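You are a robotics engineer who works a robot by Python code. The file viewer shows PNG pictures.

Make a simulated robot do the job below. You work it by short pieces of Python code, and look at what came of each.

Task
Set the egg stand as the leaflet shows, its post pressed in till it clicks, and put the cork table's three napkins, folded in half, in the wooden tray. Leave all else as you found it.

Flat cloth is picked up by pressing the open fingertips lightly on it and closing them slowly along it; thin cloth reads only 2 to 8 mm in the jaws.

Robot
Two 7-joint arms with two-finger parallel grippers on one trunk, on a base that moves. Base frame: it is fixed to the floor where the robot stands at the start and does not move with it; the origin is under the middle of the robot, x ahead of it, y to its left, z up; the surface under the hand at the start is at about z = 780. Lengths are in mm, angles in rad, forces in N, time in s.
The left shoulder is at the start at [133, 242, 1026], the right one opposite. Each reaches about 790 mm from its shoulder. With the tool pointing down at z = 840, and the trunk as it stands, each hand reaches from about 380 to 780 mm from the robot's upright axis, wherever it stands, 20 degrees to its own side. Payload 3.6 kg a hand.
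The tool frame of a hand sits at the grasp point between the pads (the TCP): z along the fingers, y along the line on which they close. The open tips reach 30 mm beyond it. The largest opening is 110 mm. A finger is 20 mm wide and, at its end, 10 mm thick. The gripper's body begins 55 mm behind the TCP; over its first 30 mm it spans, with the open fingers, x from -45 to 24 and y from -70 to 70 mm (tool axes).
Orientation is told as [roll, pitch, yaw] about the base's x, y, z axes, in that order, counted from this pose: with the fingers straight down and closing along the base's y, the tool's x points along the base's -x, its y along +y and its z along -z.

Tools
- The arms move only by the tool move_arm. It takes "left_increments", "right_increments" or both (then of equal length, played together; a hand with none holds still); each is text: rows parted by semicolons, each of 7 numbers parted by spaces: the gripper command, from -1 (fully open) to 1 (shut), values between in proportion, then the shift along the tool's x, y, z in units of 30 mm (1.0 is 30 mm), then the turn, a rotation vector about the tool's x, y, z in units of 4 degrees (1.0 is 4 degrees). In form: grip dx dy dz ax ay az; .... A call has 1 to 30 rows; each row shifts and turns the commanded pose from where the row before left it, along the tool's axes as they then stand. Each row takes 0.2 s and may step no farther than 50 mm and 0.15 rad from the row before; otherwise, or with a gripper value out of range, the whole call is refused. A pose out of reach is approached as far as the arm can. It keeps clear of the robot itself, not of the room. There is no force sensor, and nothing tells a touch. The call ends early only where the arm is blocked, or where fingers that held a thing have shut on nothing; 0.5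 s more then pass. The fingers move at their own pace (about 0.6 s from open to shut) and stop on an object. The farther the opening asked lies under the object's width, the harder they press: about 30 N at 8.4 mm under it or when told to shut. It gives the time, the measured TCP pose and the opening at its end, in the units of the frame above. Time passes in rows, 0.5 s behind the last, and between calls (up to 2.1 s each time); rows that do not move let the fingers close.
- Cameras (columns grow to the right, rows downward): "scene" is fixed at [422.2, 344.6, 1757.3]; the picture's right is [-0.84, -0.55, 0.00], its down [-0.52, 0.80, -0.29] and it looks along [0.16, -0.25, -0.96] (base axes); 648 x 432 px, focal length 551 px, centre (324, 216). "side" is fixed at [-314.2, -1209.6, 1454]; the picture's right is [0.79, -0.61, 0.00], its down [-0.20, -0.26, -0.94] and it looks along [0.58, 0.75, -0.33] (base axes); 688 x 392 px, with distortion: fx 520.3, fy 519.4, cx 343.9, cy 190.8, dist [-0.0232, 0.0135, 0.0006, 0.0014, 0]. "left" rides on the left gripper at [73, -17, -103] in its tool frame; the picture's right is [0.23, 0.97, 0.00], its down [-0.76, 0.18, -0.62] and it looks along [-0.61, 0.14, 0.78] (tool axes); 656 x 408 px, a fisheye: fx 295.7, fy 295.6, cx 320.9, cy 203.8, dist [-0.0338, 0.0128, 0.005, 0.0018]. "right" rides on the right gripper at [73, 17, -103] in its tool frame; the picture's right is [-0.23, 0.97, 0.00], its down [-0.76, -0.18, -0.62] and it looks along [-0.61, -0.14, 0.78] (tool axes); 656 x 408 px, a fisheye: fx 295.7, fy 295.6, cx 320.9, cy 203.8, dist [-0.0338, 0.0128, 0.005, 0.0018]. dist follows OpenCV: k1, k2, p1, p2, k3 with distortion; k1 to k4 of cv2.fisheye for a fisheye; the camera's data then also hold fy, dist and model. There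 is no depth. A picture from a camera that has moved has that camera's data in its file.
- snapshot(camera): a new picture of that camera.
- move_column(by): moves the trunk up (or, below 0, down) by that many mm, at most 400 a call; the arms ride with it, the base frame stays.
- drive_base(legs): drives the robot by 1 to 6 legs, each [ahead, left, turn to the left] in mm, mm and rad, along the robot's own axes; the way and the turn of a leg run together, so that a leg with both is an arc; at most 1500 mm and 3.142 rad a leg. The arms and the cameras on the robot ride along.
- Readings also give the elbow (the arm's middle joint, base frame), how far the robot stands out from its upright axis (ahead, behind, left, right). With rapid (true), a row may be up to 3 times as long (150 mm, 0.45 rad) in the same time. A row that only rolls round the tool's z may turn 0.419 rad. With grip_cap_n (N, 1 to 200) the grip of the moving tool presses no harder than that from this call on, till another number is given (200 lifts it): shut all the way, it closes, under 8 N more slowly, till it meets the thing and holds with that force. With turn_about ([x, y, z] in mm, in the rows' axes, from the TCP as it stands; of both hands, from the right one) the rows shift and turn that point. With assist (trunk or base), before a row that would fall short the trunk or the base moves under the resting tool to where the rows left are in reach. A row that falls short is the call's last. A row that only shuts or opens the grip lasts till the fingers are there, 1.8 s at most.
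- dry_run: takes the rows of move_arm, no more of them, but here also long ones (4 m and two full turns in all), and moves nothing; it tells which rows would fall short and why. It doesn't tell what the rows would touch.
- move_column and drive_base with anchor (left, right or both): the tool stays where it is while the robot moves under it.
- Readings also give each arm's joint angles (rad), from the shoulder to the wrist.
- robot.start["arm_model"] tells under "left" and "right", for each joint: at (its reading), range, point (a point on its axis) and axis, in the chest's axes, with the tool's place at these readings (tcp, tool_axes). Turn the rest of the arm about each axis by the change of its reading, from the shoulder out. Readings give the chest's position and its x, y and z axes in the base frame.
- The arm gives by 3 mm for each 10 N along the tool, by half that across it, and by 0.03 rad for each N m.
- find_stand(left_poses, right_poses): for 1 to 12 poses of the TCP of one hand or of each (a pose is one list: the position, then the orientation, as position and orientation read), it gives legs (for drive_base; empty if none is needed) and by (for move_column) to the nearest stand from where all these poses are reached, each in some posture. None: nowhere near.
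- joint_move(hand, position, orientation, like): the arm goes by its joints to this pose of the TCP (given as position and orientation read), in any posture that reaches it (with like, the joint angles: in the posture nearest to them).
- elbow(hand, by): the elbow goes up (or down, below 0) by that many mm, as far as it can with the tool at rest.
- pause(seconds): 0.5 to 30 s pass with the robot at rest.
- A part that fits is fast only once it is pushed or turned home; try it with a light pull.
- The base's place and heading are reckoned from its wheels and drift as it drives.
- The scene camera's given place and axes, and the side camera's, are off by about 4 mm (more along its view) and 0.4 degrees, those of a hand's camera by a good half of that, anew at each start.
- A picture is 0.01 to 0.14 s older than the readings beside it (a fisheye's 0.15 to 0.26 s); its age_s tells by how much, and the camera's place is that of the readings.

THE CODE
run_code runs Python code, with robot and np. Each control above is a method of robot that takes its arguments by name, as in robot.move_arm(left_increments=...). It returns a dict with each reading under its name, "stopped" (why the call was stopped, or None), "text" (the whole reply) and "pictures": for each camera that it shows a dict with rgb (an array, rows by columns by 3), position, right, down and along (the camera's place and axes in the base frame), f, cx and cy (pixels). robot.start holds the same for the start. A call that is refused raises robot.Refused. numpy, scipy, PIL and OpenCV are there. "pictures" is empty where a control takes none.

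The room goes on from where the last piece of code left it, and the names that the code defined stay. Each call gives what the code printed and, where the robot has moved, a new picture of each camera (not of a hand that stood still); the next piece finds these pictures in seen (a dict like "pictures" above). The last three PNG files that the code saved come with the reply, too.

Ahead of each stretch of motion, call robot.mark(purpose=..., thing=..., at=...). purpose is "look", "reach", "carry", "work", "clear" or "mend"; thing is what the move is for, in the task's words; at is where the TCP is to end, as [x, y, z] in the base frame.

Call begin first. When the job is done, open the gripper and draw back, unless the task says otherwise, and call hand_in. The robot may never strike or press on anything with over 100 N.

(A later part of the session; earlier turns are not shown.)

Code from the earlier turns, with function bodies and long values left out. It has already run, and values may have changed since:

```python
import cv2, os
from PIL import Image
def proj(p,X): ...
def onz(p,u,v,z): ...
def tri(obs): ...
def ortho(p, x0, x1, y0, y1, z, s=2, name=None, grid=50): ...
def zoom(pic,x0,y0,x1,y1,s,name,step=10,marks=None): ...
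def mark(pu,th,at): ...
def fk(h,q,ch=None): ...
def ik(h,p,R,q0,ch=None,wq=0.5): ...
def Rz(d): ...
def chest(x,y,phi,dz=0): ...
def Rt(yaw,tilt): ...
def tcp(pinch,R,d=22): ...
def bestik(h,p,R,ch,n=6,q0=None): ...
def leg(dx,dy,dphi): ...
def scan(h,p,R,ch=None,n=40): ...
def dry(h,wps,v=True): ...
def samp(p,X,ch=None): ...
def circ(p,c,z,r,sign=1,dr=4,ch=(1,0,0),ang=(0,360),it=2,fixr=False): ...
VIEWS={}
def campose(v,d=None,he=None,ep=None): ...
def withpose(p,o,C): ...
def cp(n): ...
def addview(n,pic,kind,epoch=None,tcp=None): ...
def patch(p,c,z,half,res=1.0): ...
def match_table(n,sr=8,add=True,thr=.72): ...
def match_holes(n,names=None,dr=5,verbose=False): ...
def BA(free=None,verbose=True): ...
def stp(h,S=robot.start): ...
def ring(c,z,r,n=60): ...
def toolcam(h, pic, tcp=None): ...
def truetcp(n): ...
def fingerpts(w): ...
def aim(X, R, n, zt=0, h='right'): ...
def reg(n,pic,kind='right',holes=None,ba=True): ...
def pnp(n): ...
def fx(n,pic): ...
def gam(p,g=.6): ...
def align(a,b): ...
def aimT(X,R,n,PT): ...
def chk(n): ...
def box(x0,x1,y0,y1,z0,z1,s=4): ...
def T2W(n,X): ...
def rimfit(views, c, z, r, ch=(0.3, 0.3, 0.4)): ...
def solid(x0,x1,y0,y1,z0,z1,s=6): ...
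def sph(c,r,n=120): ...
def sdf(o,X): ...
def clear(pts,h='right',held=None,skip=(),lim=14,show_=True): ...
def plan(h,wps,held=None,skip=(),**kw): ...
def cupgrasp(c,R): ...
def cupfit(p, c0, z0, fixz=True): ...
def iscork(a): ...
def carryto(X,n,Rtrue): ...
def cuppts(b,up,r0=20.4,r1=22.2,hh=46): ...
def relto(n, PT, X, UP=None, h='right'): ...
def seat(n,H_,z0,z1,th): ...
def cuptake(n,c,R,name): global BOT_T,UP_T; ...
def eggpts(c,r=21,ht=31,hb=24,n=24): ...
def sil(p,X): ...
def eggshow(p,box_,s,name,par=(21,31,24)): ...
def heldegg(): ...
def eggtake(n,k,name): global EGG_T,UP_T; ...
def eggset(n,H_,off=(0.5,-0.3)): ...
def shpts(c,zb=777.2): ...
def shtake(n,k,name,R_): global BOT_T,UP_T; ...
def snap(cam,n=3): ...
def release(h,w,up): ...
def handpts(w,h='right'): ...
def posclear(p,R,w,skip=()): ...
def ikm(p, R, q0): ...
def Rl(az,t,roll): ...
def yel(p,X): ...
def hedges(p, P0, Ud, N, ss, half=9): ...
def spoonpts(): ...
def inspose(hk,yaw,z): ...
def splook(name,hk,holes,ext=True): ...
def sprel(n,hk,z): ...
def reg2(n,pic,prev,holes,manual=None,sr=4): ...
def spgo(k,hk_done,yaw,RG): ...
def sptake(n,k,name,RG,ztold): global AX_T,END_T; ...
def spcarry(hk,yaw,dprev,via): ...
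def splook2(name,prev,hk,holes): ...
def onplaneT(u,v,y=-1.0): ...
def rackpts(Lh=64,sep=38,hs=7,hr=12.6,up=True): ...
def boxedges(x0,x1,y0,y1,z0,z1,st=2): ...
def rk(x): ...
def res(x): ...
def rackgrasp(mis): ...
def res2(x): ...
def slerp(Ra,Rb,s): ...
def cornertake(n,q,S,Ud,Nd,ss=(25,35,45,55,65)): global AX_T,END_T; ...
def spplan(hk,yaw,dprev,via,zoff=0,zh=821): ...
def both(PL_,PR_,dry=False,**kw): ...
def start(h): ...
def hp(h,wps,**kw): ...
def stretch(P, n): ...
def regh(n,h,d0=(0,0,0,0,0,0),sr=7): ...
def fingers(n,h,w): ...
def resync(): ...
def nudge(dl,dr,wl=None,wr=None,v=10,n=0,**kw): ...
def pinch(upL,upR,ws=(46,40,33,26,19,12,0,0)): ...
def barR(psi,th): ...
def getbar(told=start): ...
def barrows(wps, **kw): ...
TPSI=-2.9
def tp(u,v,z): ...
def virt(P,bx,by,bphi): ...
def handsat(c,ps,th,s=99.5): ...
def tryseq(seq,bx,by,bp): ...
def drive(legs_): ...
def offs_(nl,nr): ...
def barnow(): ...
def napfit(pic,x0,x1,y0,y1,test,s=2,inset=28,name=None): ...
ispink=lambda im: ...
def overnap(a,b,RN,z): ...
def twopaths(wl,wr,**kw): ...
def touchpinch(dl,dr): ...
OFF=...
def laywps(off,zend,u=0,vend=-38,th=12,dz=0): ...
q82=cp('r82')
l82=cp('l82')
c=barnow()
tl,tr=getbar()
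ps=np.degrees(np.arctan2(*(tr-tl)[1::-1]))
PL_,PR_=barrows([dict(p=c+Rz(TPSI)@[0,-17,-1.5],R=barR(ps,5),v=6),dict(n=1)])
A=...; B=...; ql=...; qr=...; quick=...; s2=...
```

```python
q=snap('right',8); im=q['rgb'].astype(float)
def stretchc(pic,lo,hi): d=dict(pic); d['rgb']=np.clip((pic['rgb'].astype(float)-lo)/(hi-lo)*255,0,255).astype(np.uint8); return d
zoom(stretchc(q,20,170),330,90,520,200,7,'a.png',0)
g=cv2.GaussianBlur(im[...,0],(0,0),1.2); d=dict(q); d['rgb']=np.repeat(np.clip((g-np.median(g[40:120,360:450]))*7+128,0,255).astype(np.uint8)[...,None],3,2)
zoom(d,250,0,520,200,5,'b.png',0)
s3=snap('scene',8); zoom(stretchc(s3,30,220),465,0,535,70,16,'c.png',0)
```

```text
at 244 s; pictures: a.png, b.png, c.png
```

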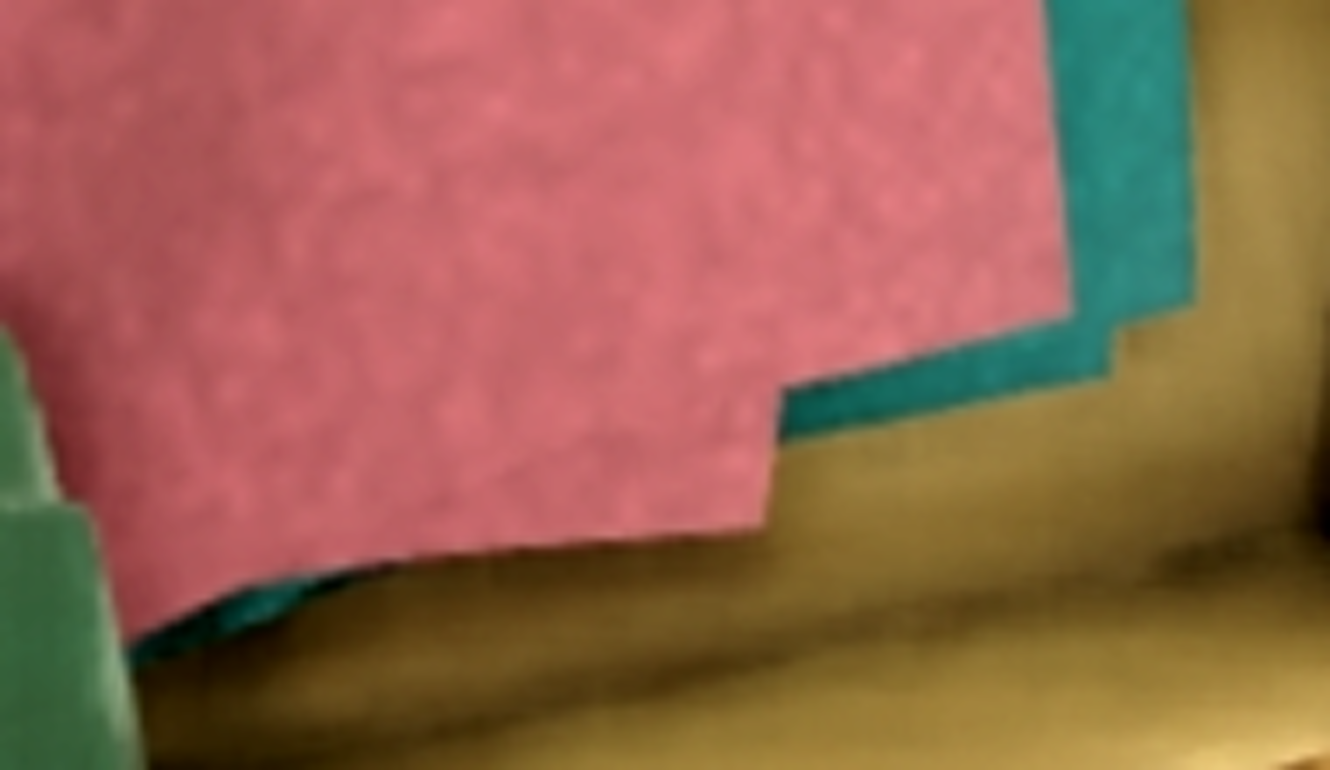

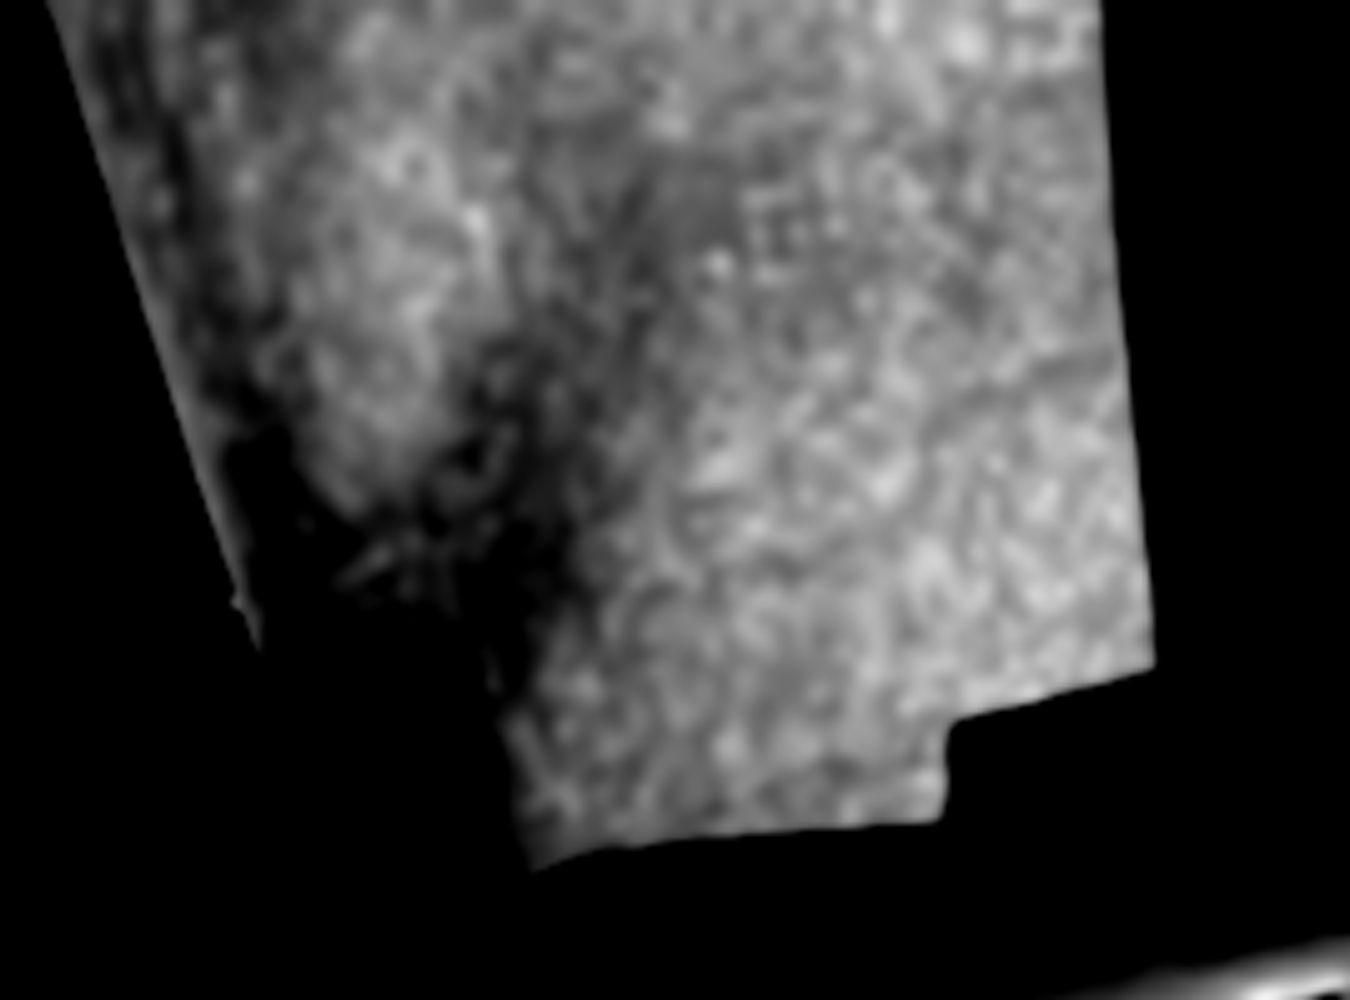

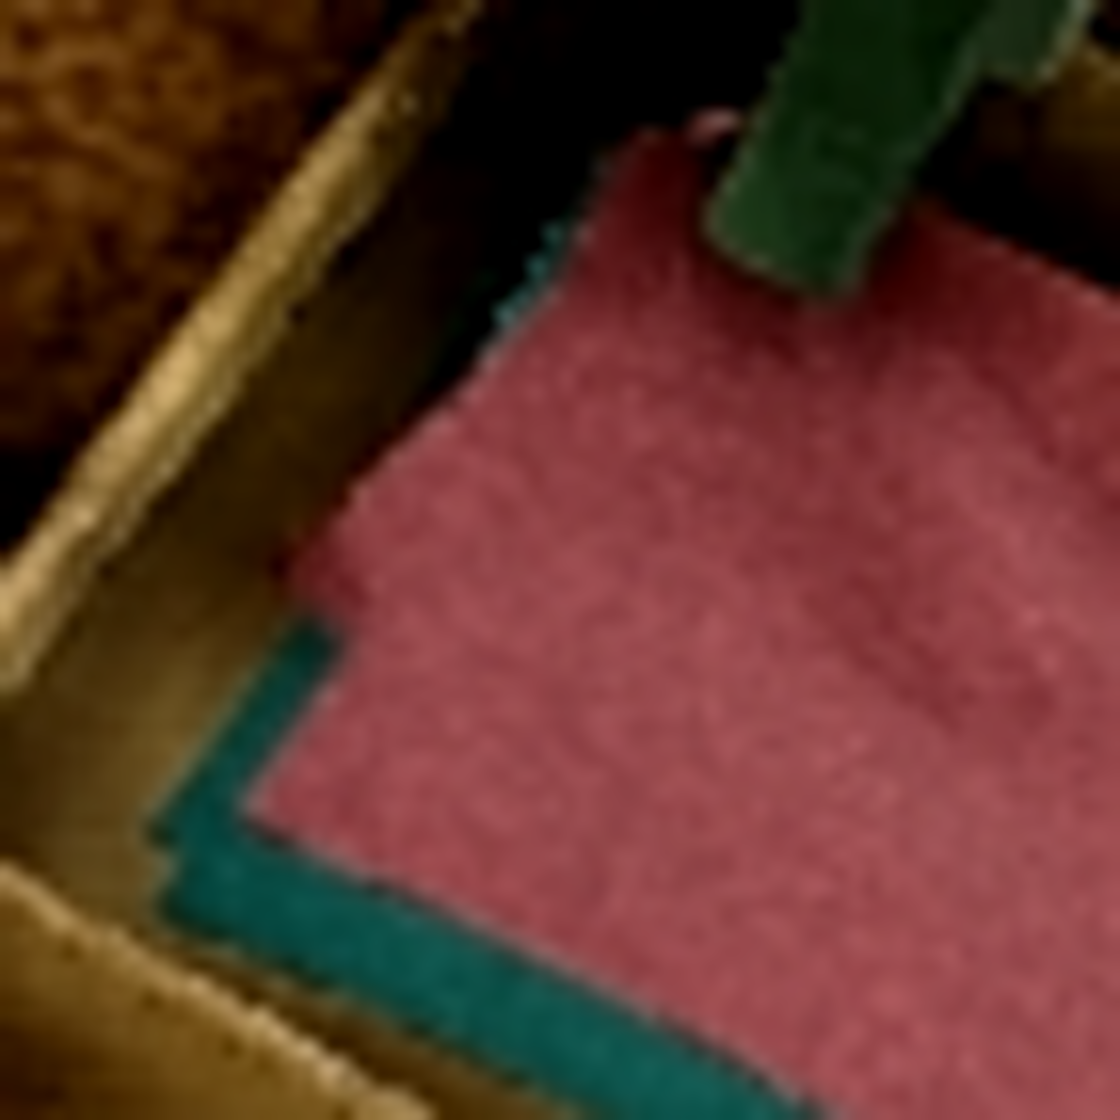

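```python
c=barnow(); tl,tr=getbar(); ps=np.degrees(np.arctan2(*(tr-tl)[1::-1]))
W=[(-48,832,4,16),(-12,878,2,24),(42,910,0,28),(85,928,0,28),(122,922,0,20)]
PL_,PR_=barrows([dict(p=tp(3,v,z)+OFF,R=barR(TPSI,t),v=s) for v,z,t,s in W]+[dict(n=2)])
if both(PL_,PR_,dry=True):
    mark('mend','napkin',PR_[-1][0]); r=both(PL_,PR_)
    qr=regh('r85','right',VIEWS['r82']['d']); ql=regh('l85','left',VIEWS['l82']['d']); s2=fx('scene',snap('scene',3))
    zoom(gam(s2),430,0,648,200,5,'a.png',20)
    ortho(gam(qr),380,560,-520,-310,787,4,'b.png',20); ortho(gam(ql),225,405,-520,-310,787,4,'c.png',20)
    print(fingers('r85','right',2).mean(0),fingers('l85','left',2).mean(0))
```

```text
14 every row is in reach
t 246.9 left [303.0, -289.2, 958.4] [ 0.   0.1 -1.6] w 1.8 q [2.257, 0.19, -1.595, 1.67, 2.552, -1.925, 1.487] elb [101.0, -81.9, 1136.1]
t 246.9 right [503.8, -299.1, 953.4] [ 0.1 -0.1 -1.7] w 2.1 q [1.993, 0.335, -1.33, 1.169, 2.429, -2.36, 2.337] elb [433.8, -569.1, 1063.1]
r85 (66, 0) [-1.94  2.43 -0.97 -2.17  2.12  1.41]
l85 (39, 0) [ 0.49  1.78 -1.89  0.56 -1.1  -5.07]
[ 499.63 -297.62  919.83] [ 302.87 -290.18  924.11]
at 248 s; pictures: scene, right, left, side, a.png, b.png, c.png
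```

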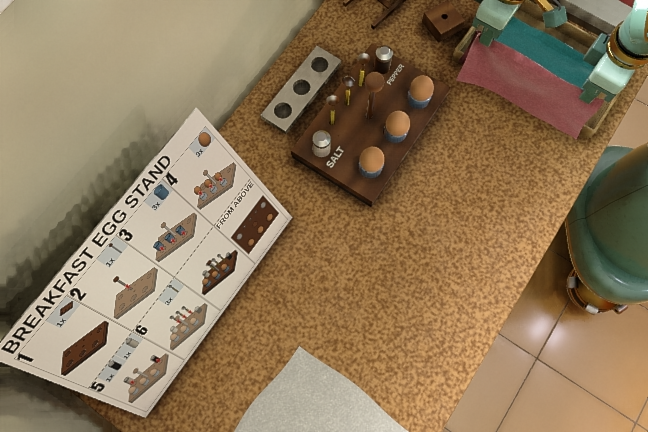

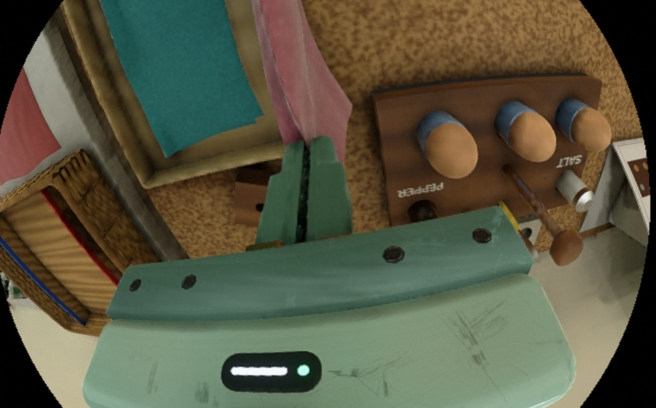

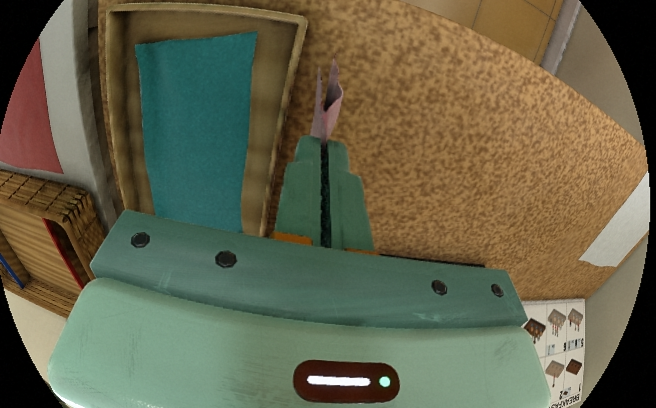

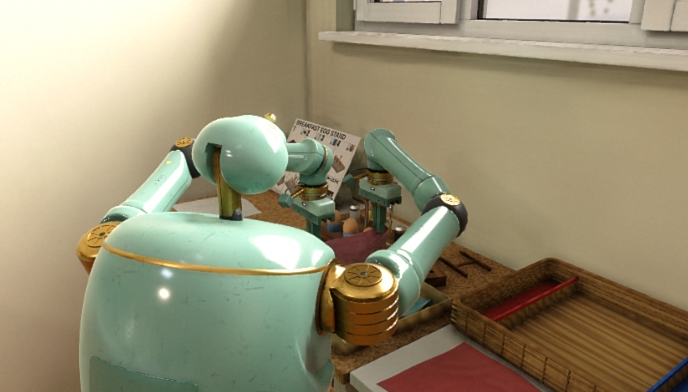

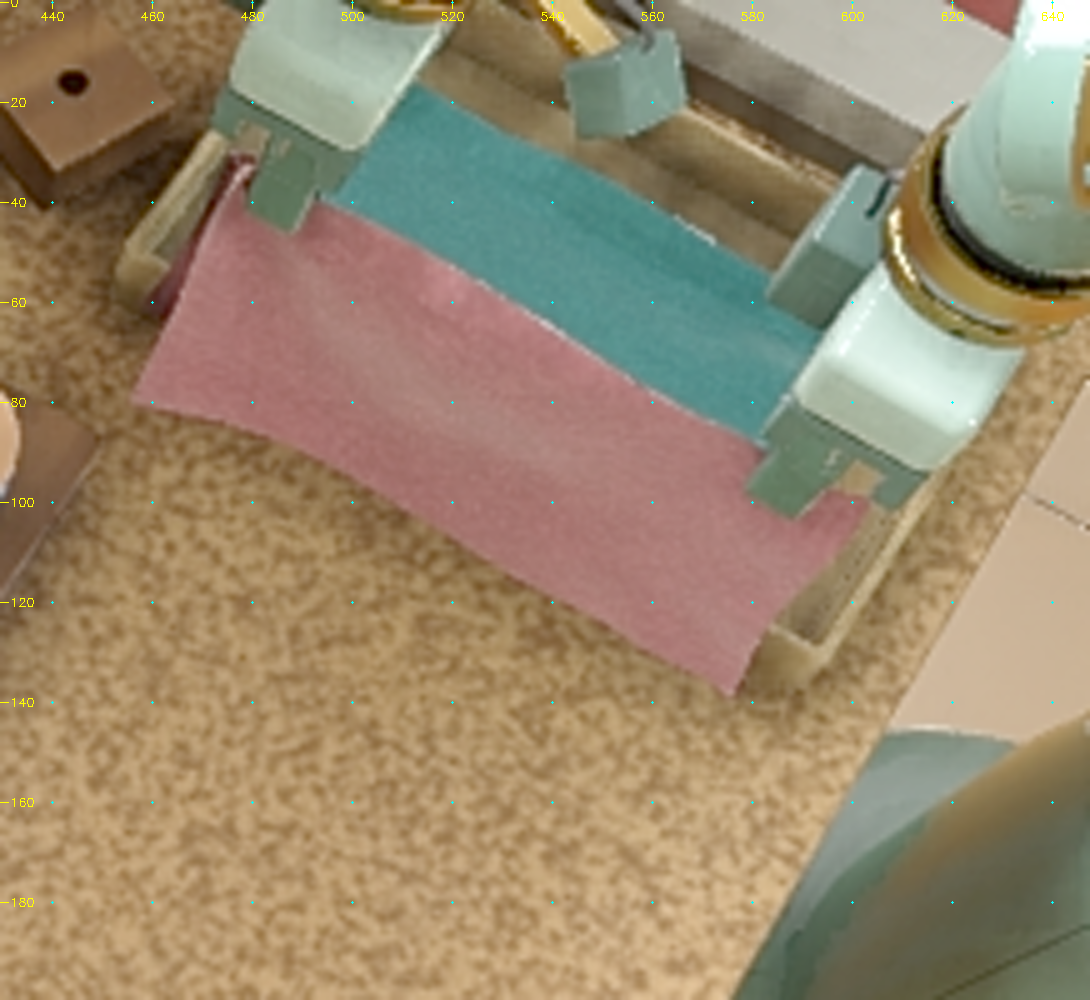

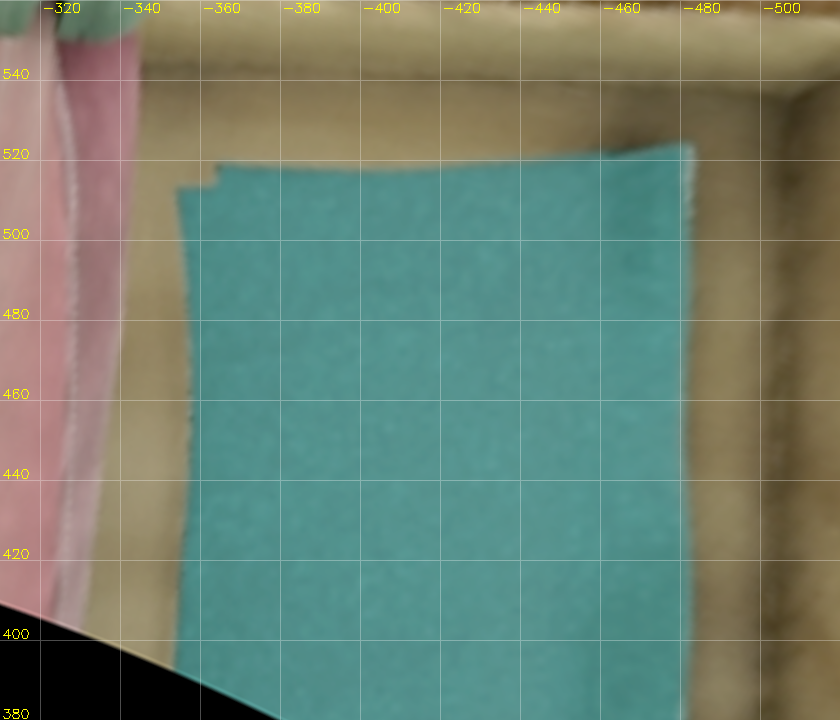

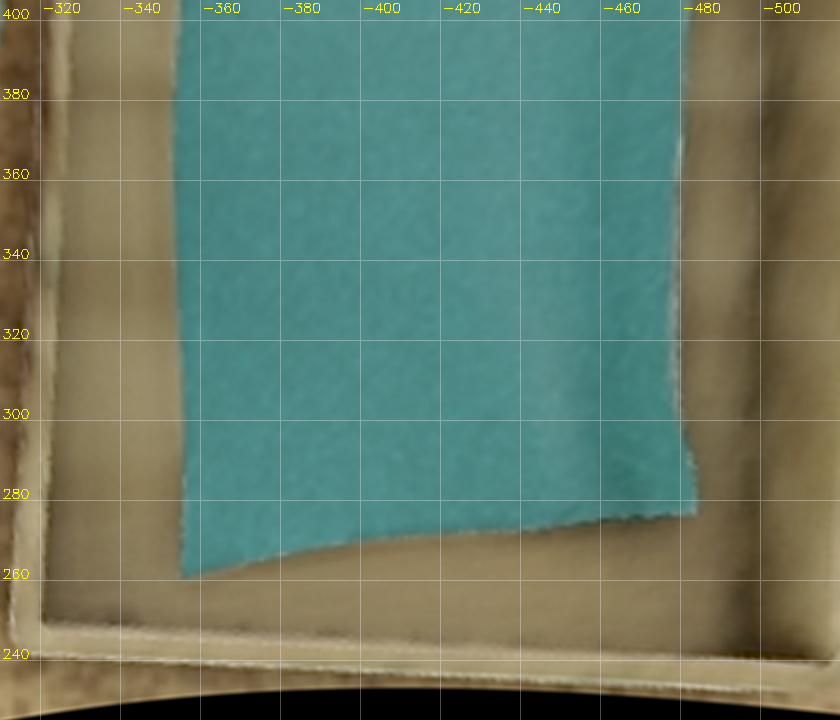

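```python
sd=fx('side',snap('side',6)); fr=fingers('r85','right',2).mean(0)
M=[[x,y,z] for x,y in[(fr[0]+30,fr[1]-3)] for z in np.arange(fr[2]-110,fr[2]+21,10)]
zoom(gam(sd),320,205,410,290,12,'a.png',10,marks=proj(sd,np.array(M)))
for z in(805,815,825,835,845): print(z,onz(s2,456.3,79.6,z)-fr,onz(s2,459,61.5,z)-fr)
print(tri([(s2,456.3,79.6),(qr,353,105)])[0]-fr,tri([(s2,456.3,79.6),(qr,353,105)])[1])
fl=fingers('l85','left',2).mean(0); print(tri([(s2,576,138.6),(ql,333,60)])[0]-fl,tri([(s2,576,138.6),(ql,333,60)])[1])
zoom(gam(ql),280,30,380,160,8,'b.png',10)
```

```text
805 [  16.38   21.96 -114.83] [  31.5   -16.6  -114.83]
815 [  15.37   28.49 -104.83] [  30.34   -9.65 -104.83]
825 [ 14.37  35.03 -94.83] [ 29.17  -2.71 -94.83]
835 [ 13.36  41.57 -84.83] [ 28.01   4.24 -84.83]
845 [ 12.35  48.11 -74.83] [ 26.84  11.18 -74.83]
[  15.57   29.08 -103.64] [0.4, 0.4]
[ -33.14    6.13 -111.7 ] [3.7, 3.7]
at 248 s; pictures: a.png, b.png
```

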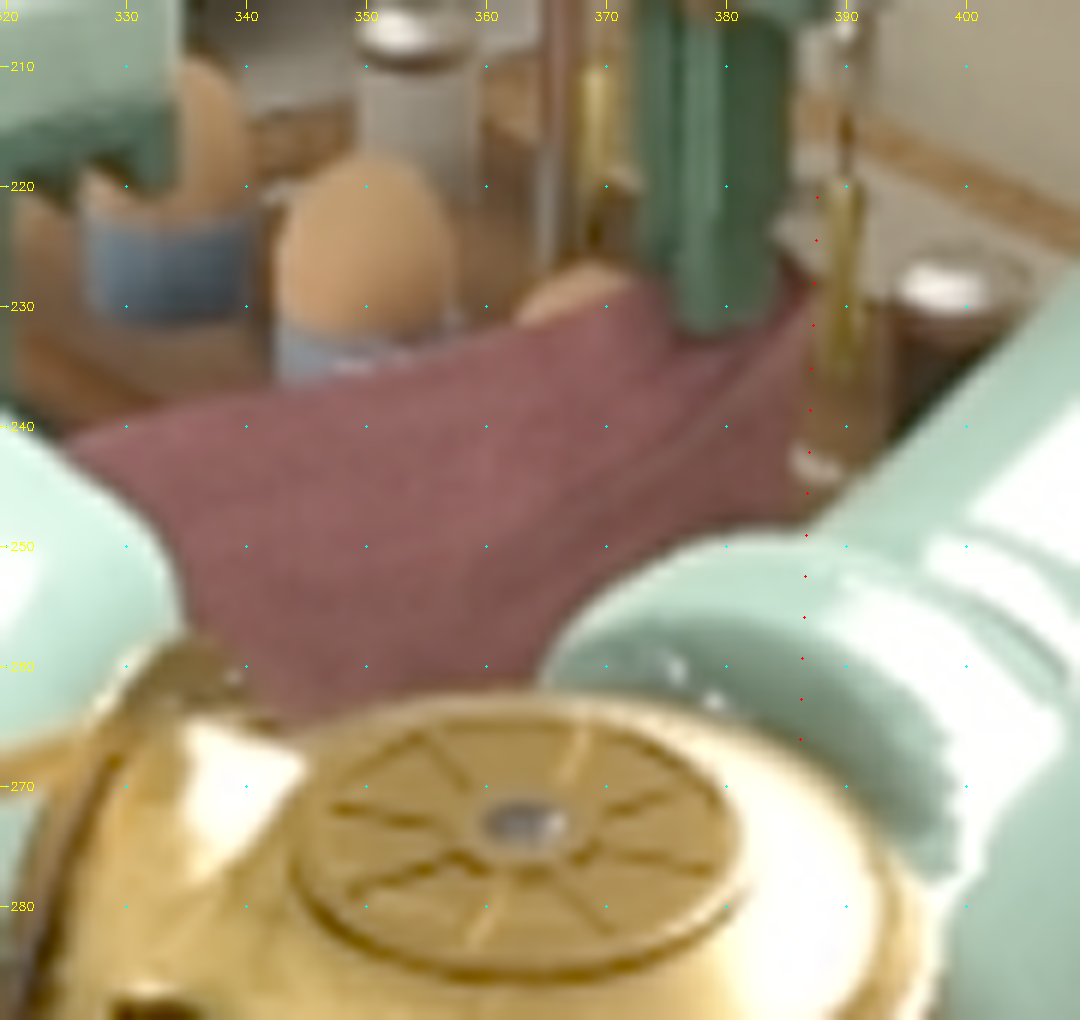

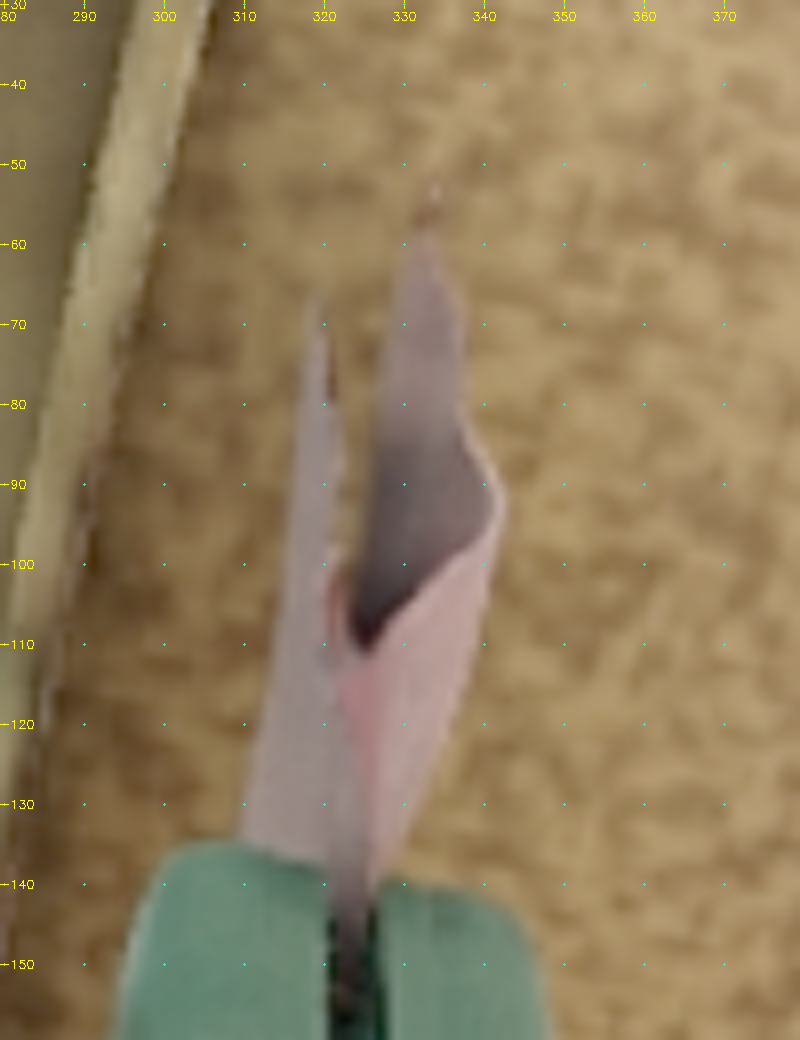

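```python
OFF=offs_('l85','r85'); print(OFF)
def revwps(v0,th0,vend=42,zend=802,u=3):
    W=[(60,933,-3,36),(v0+25,935,th0,36),(v0,928,th0,22),(v0,902,th0,16),(-88,886,th0,20),(-45,858,-12,22),(-5,833,-12,20),(22,816,-12,16),(vend,zend,-12,10)]
    return [dict(p=tp(u,v,z)+OFF,R=barR(TPSI,t),v=s) for v,z,t,s in W]
for v0,th0 in[(-135,-14),(-135,-20),(-128,-16),(-120,-12),(-120,-16),(-112,-14)]:
    PL_,PR_=barrows(revwps(v0,th0)+[dict(n=1)],v=35); print(v0,th0,end=' '); both(PL_,PR_,dry=True)
clear(PL_,'left',skip=('tray',)); clear(PR_,'right',skip=('tray',))
```

```text
[ 2.15 -0.22  1.53]
-135 -14 24 every row is in reach
-135 -20 24 every row is in reach
-128 -16 23 every row is in reach
-120 -12 22 every row is in reach
-120 -16 22 every row is in reach
-112 -14 22 every row is in reach
clear: {}
clear: {}
at 248 s; pictures: scene, side
```

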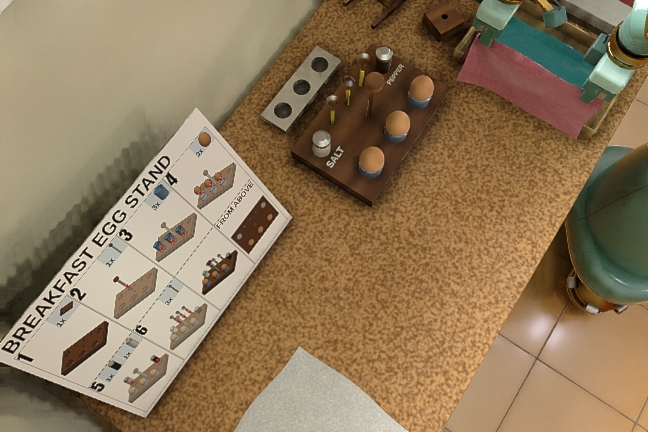

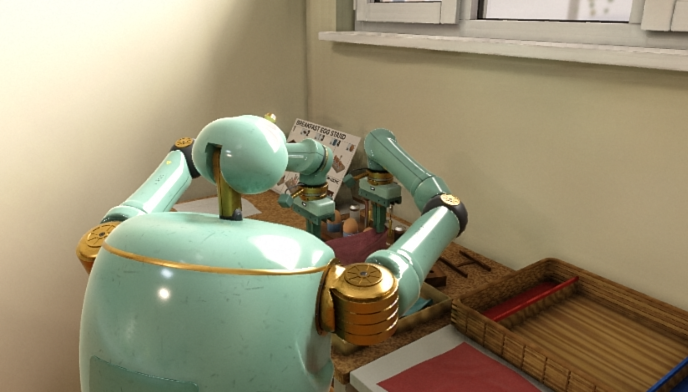

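```python
WW=revwps(-127,-14)
PL_,PR_=barrows(WW[:4]+[dict(n=1)],v=35)
mark('mend','napkin',PR_[-1][0]); r=both(PL_,PR_)
s2=fx('scene',snap('scene',3)); zoom(gam(s2),440,0,648,160,6,'a.png',20)
```

```text
t 251.1 left [291.3, -529.6, 937.4] [-14.   -0.1  -1.6] w 1.8 q [2.213, -0.311, -1.515, 1.499, 2.431, -1.574, 1.656] elb [169.0, -221.0, 1119.8]
t 251.1 right [492.4, -540.4, 933.3] [-13.9   0.3  -1.6] w 2.1 q [2.351, 0.979, -1.868, 1.859, 2.655, -2.306, 2.295] elb [425.1, -776.1, 1107.1]
at 252 s; pictures: scene, right, left, side, a.png
```

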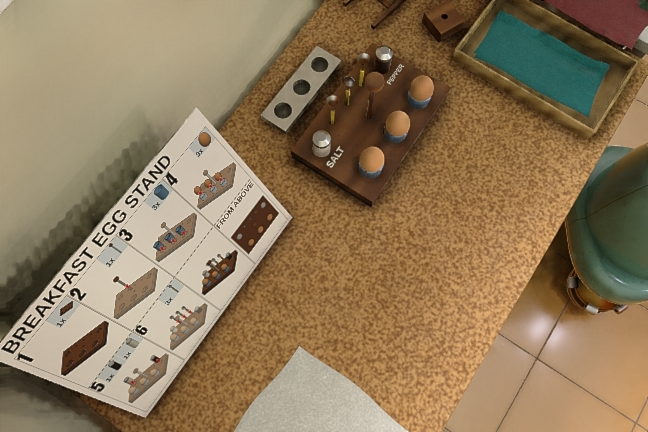

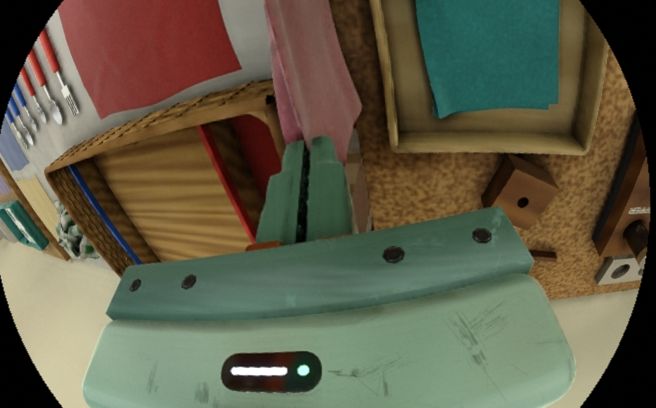

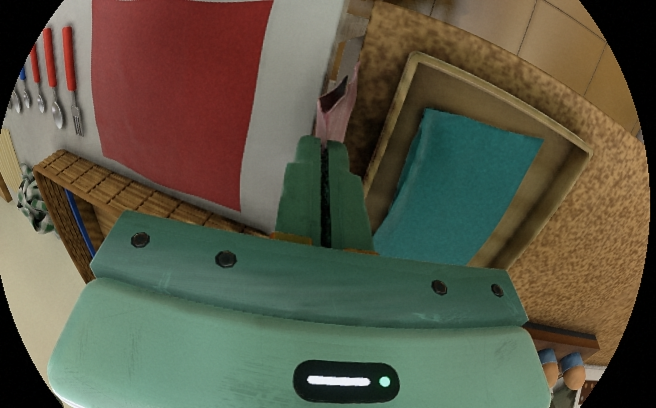

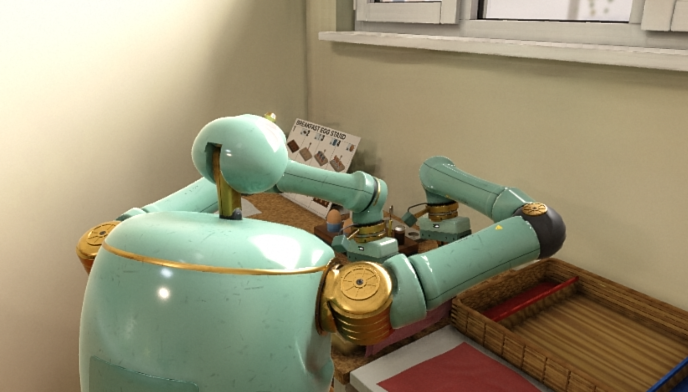

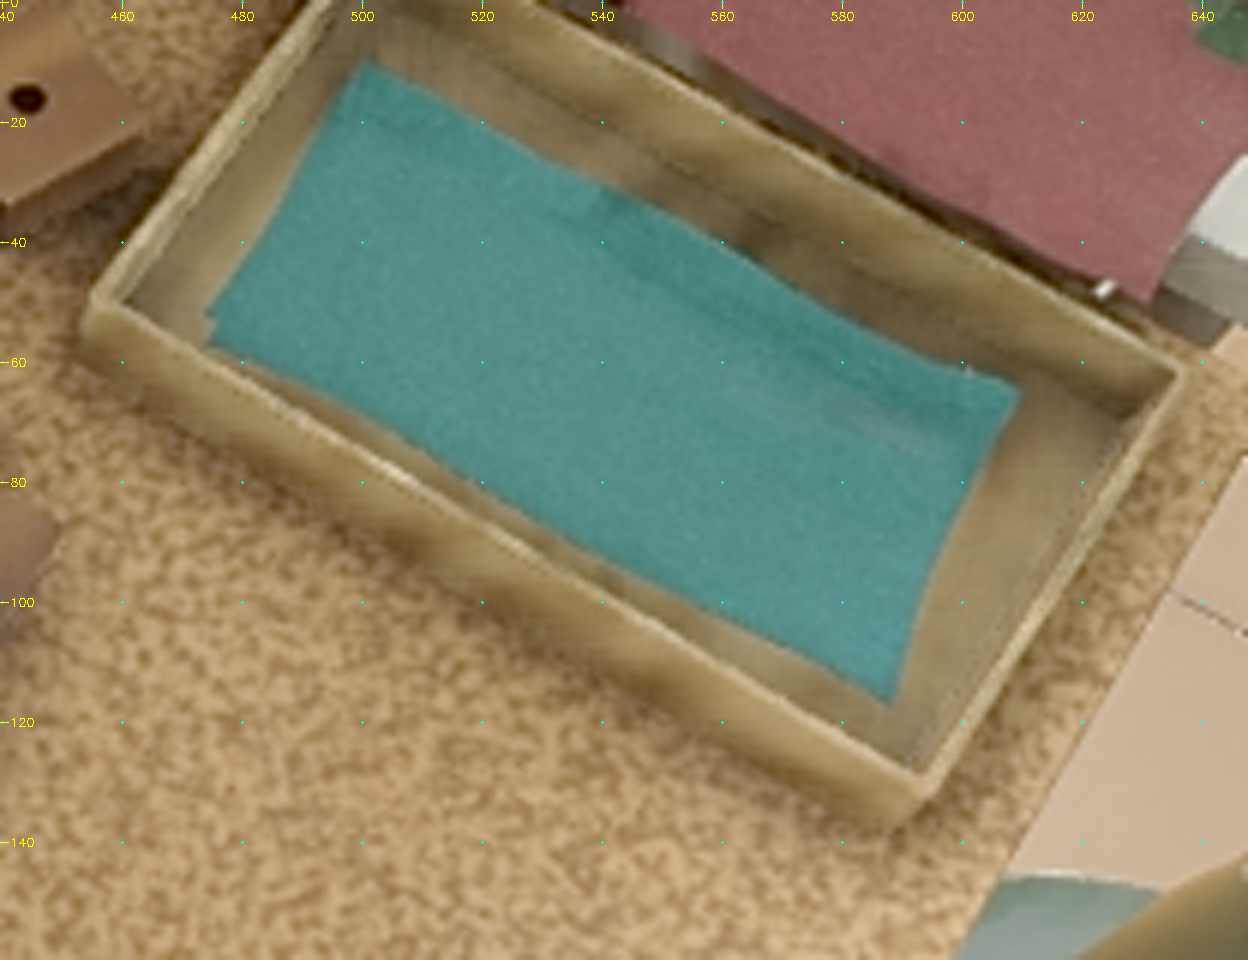

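```python
PL_,PR_=barrows(WW[4:]+[dict(n=1)],v=35)
mark('carry','napkin',PR_[-1][0]); r=both(PL_,PR_)
qr=quick('r86','right','r85'); ql=quick('l86','left','l85'); s2=fx('scene',snap('scene',3))
A=ortho(gam(qr),400,560,-520,-310,790,4,None,20); B=ortho(gam(ql),225,385,-520,-310,790,4,None,20)
Image.fromarray(np.vstack([A,B])).save('a.png'); zoom(gam(s2),440,0,648,160,6,'b.png',20)
print(fingers('r86','right',2).mean(0),fingers('l86','left',2).mean(0))
```

```text
t 254.9 left [299.8, -361.8, 837.2] [-12.1   0.1  -1.5] w 1.8 q [1.972, 0.119, -1.66, 1.749, 2.204, -1.55, 1.447] elb [130.0, -90.1, 1048.1]
t 254.9 right [500.6, -371.7, 832.4] [-12.    0.4  -1.2] w 2.1 q [2.004, 0.489, -1.772, 1.401, 2.361, -2.026, 2.176] elb [447.1, -614.9, 1053.1]
[ 496.02 -377.07  799.79] [ 299.47 -369.53  804.22]
at 255 s; pictures: scene, right, left, side, a.png, b.png
```

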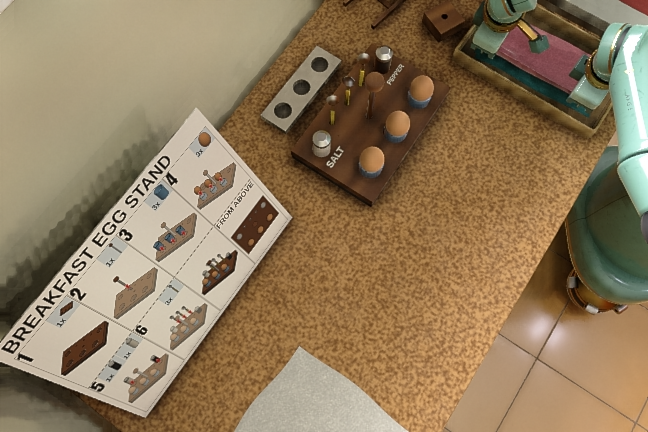

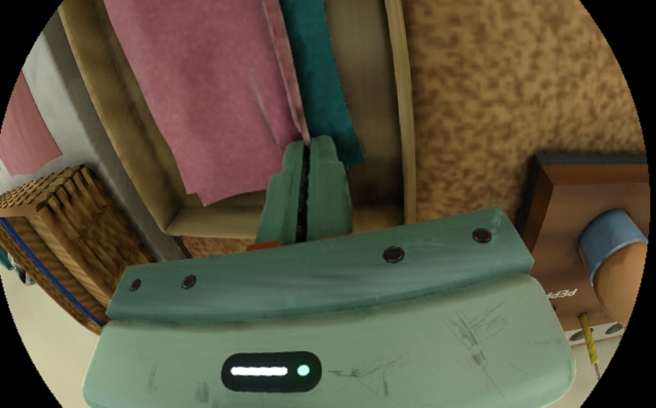

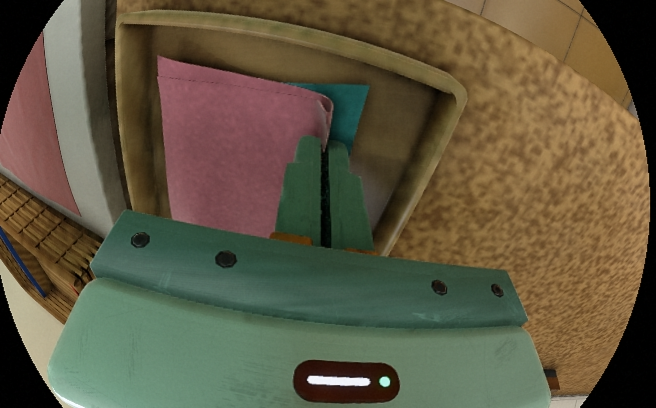

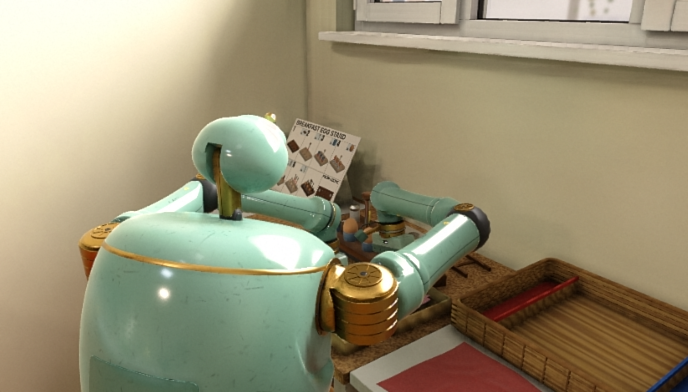

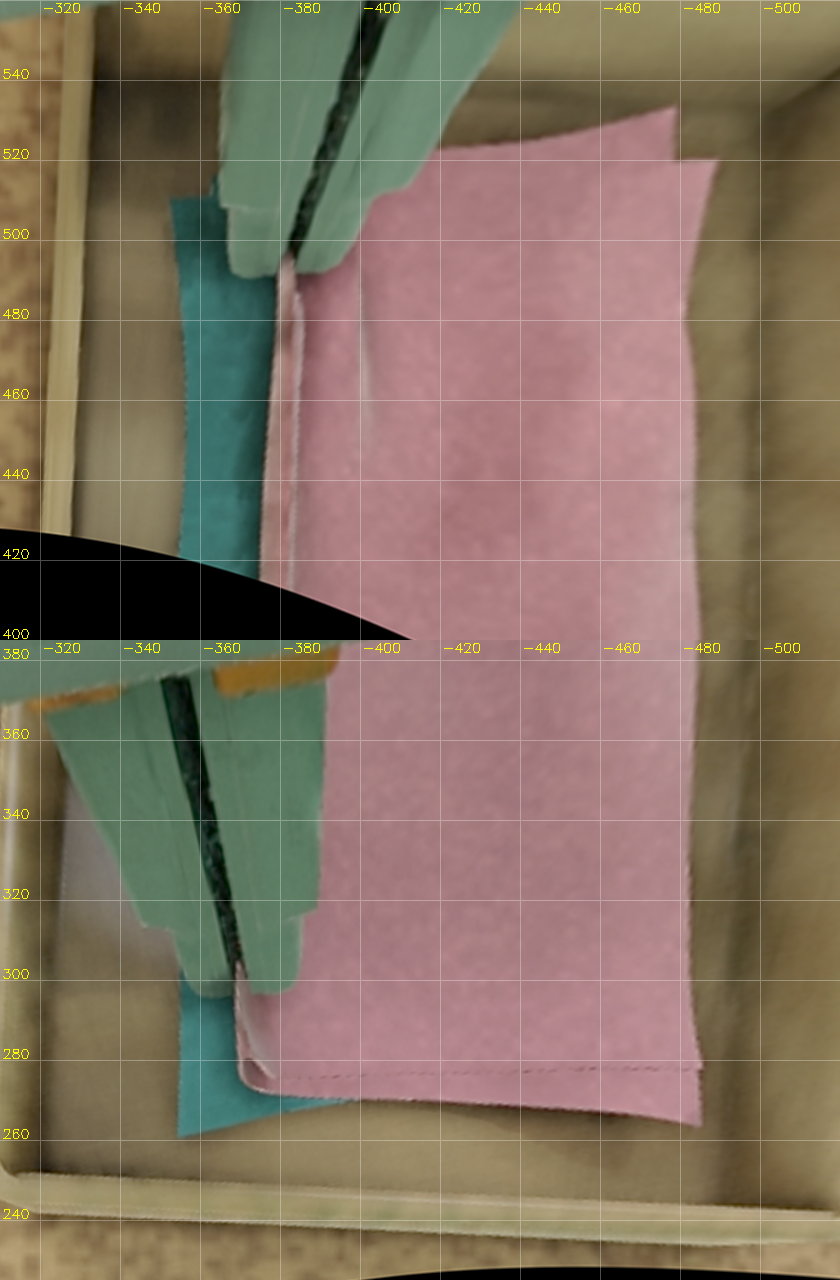

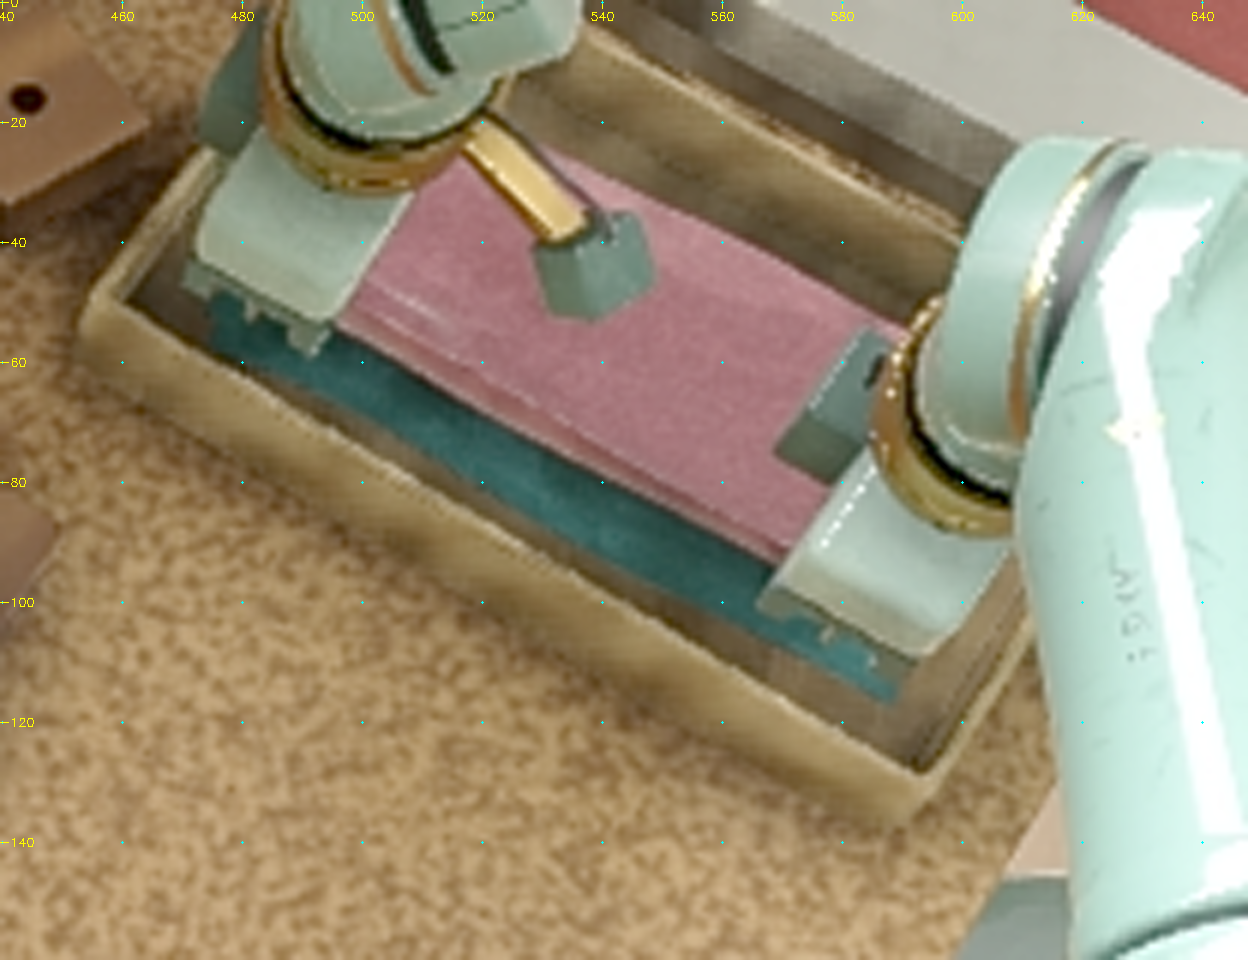

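```python
mark('clear','napkin',start('right')[0]+[0,0,60])
c=barnow()
PL_,PR_=barrows([dict(p=c+[0,3,2],n=1),dict(p=c+[0,7,4],n=1)],ease=False)
PL_=[(p,R,40) for p,R,w in PL_]; PR_=[(p,R,40) for p,R,w in PR_]
r=both(PL_,PR_)
qr=quick('r87','right','r85'); ql=quick('l87','left','l85'); s2=fx('scene',snap('scene',3))
A=ortho(gam(qr),400,560,-520,-310,792,4,None,20); B=ortho(gam(ql),225,385,-520,-310,792,4,None,20)
Image.fromarray(np.vstack([A,B])).save('a.png'); zoom(gam(s2),440,0,648,160,6,'b.png',20)
```

```text
t 255.6 left [299.7, -355.2, 841.8] [-12.2   0.1  -1.5] w 39.8 q [1.979, 0.136, -1.655, 1.752, 2.22, -1.559, 1.436] elb [127.0, -85.0, 1051.1]
t 255.6 right [500.9, -364.6, 836.9] [-12.1   0.5  -1.2] w 40.0 q [2.011, 0.464, -1.772, 1.37, 2.377, -2.037, 2.173] elb [446.1, -607.0, 1055.2]
at 256 s; pictures: scene, right, left, side, a.png, b.png
```

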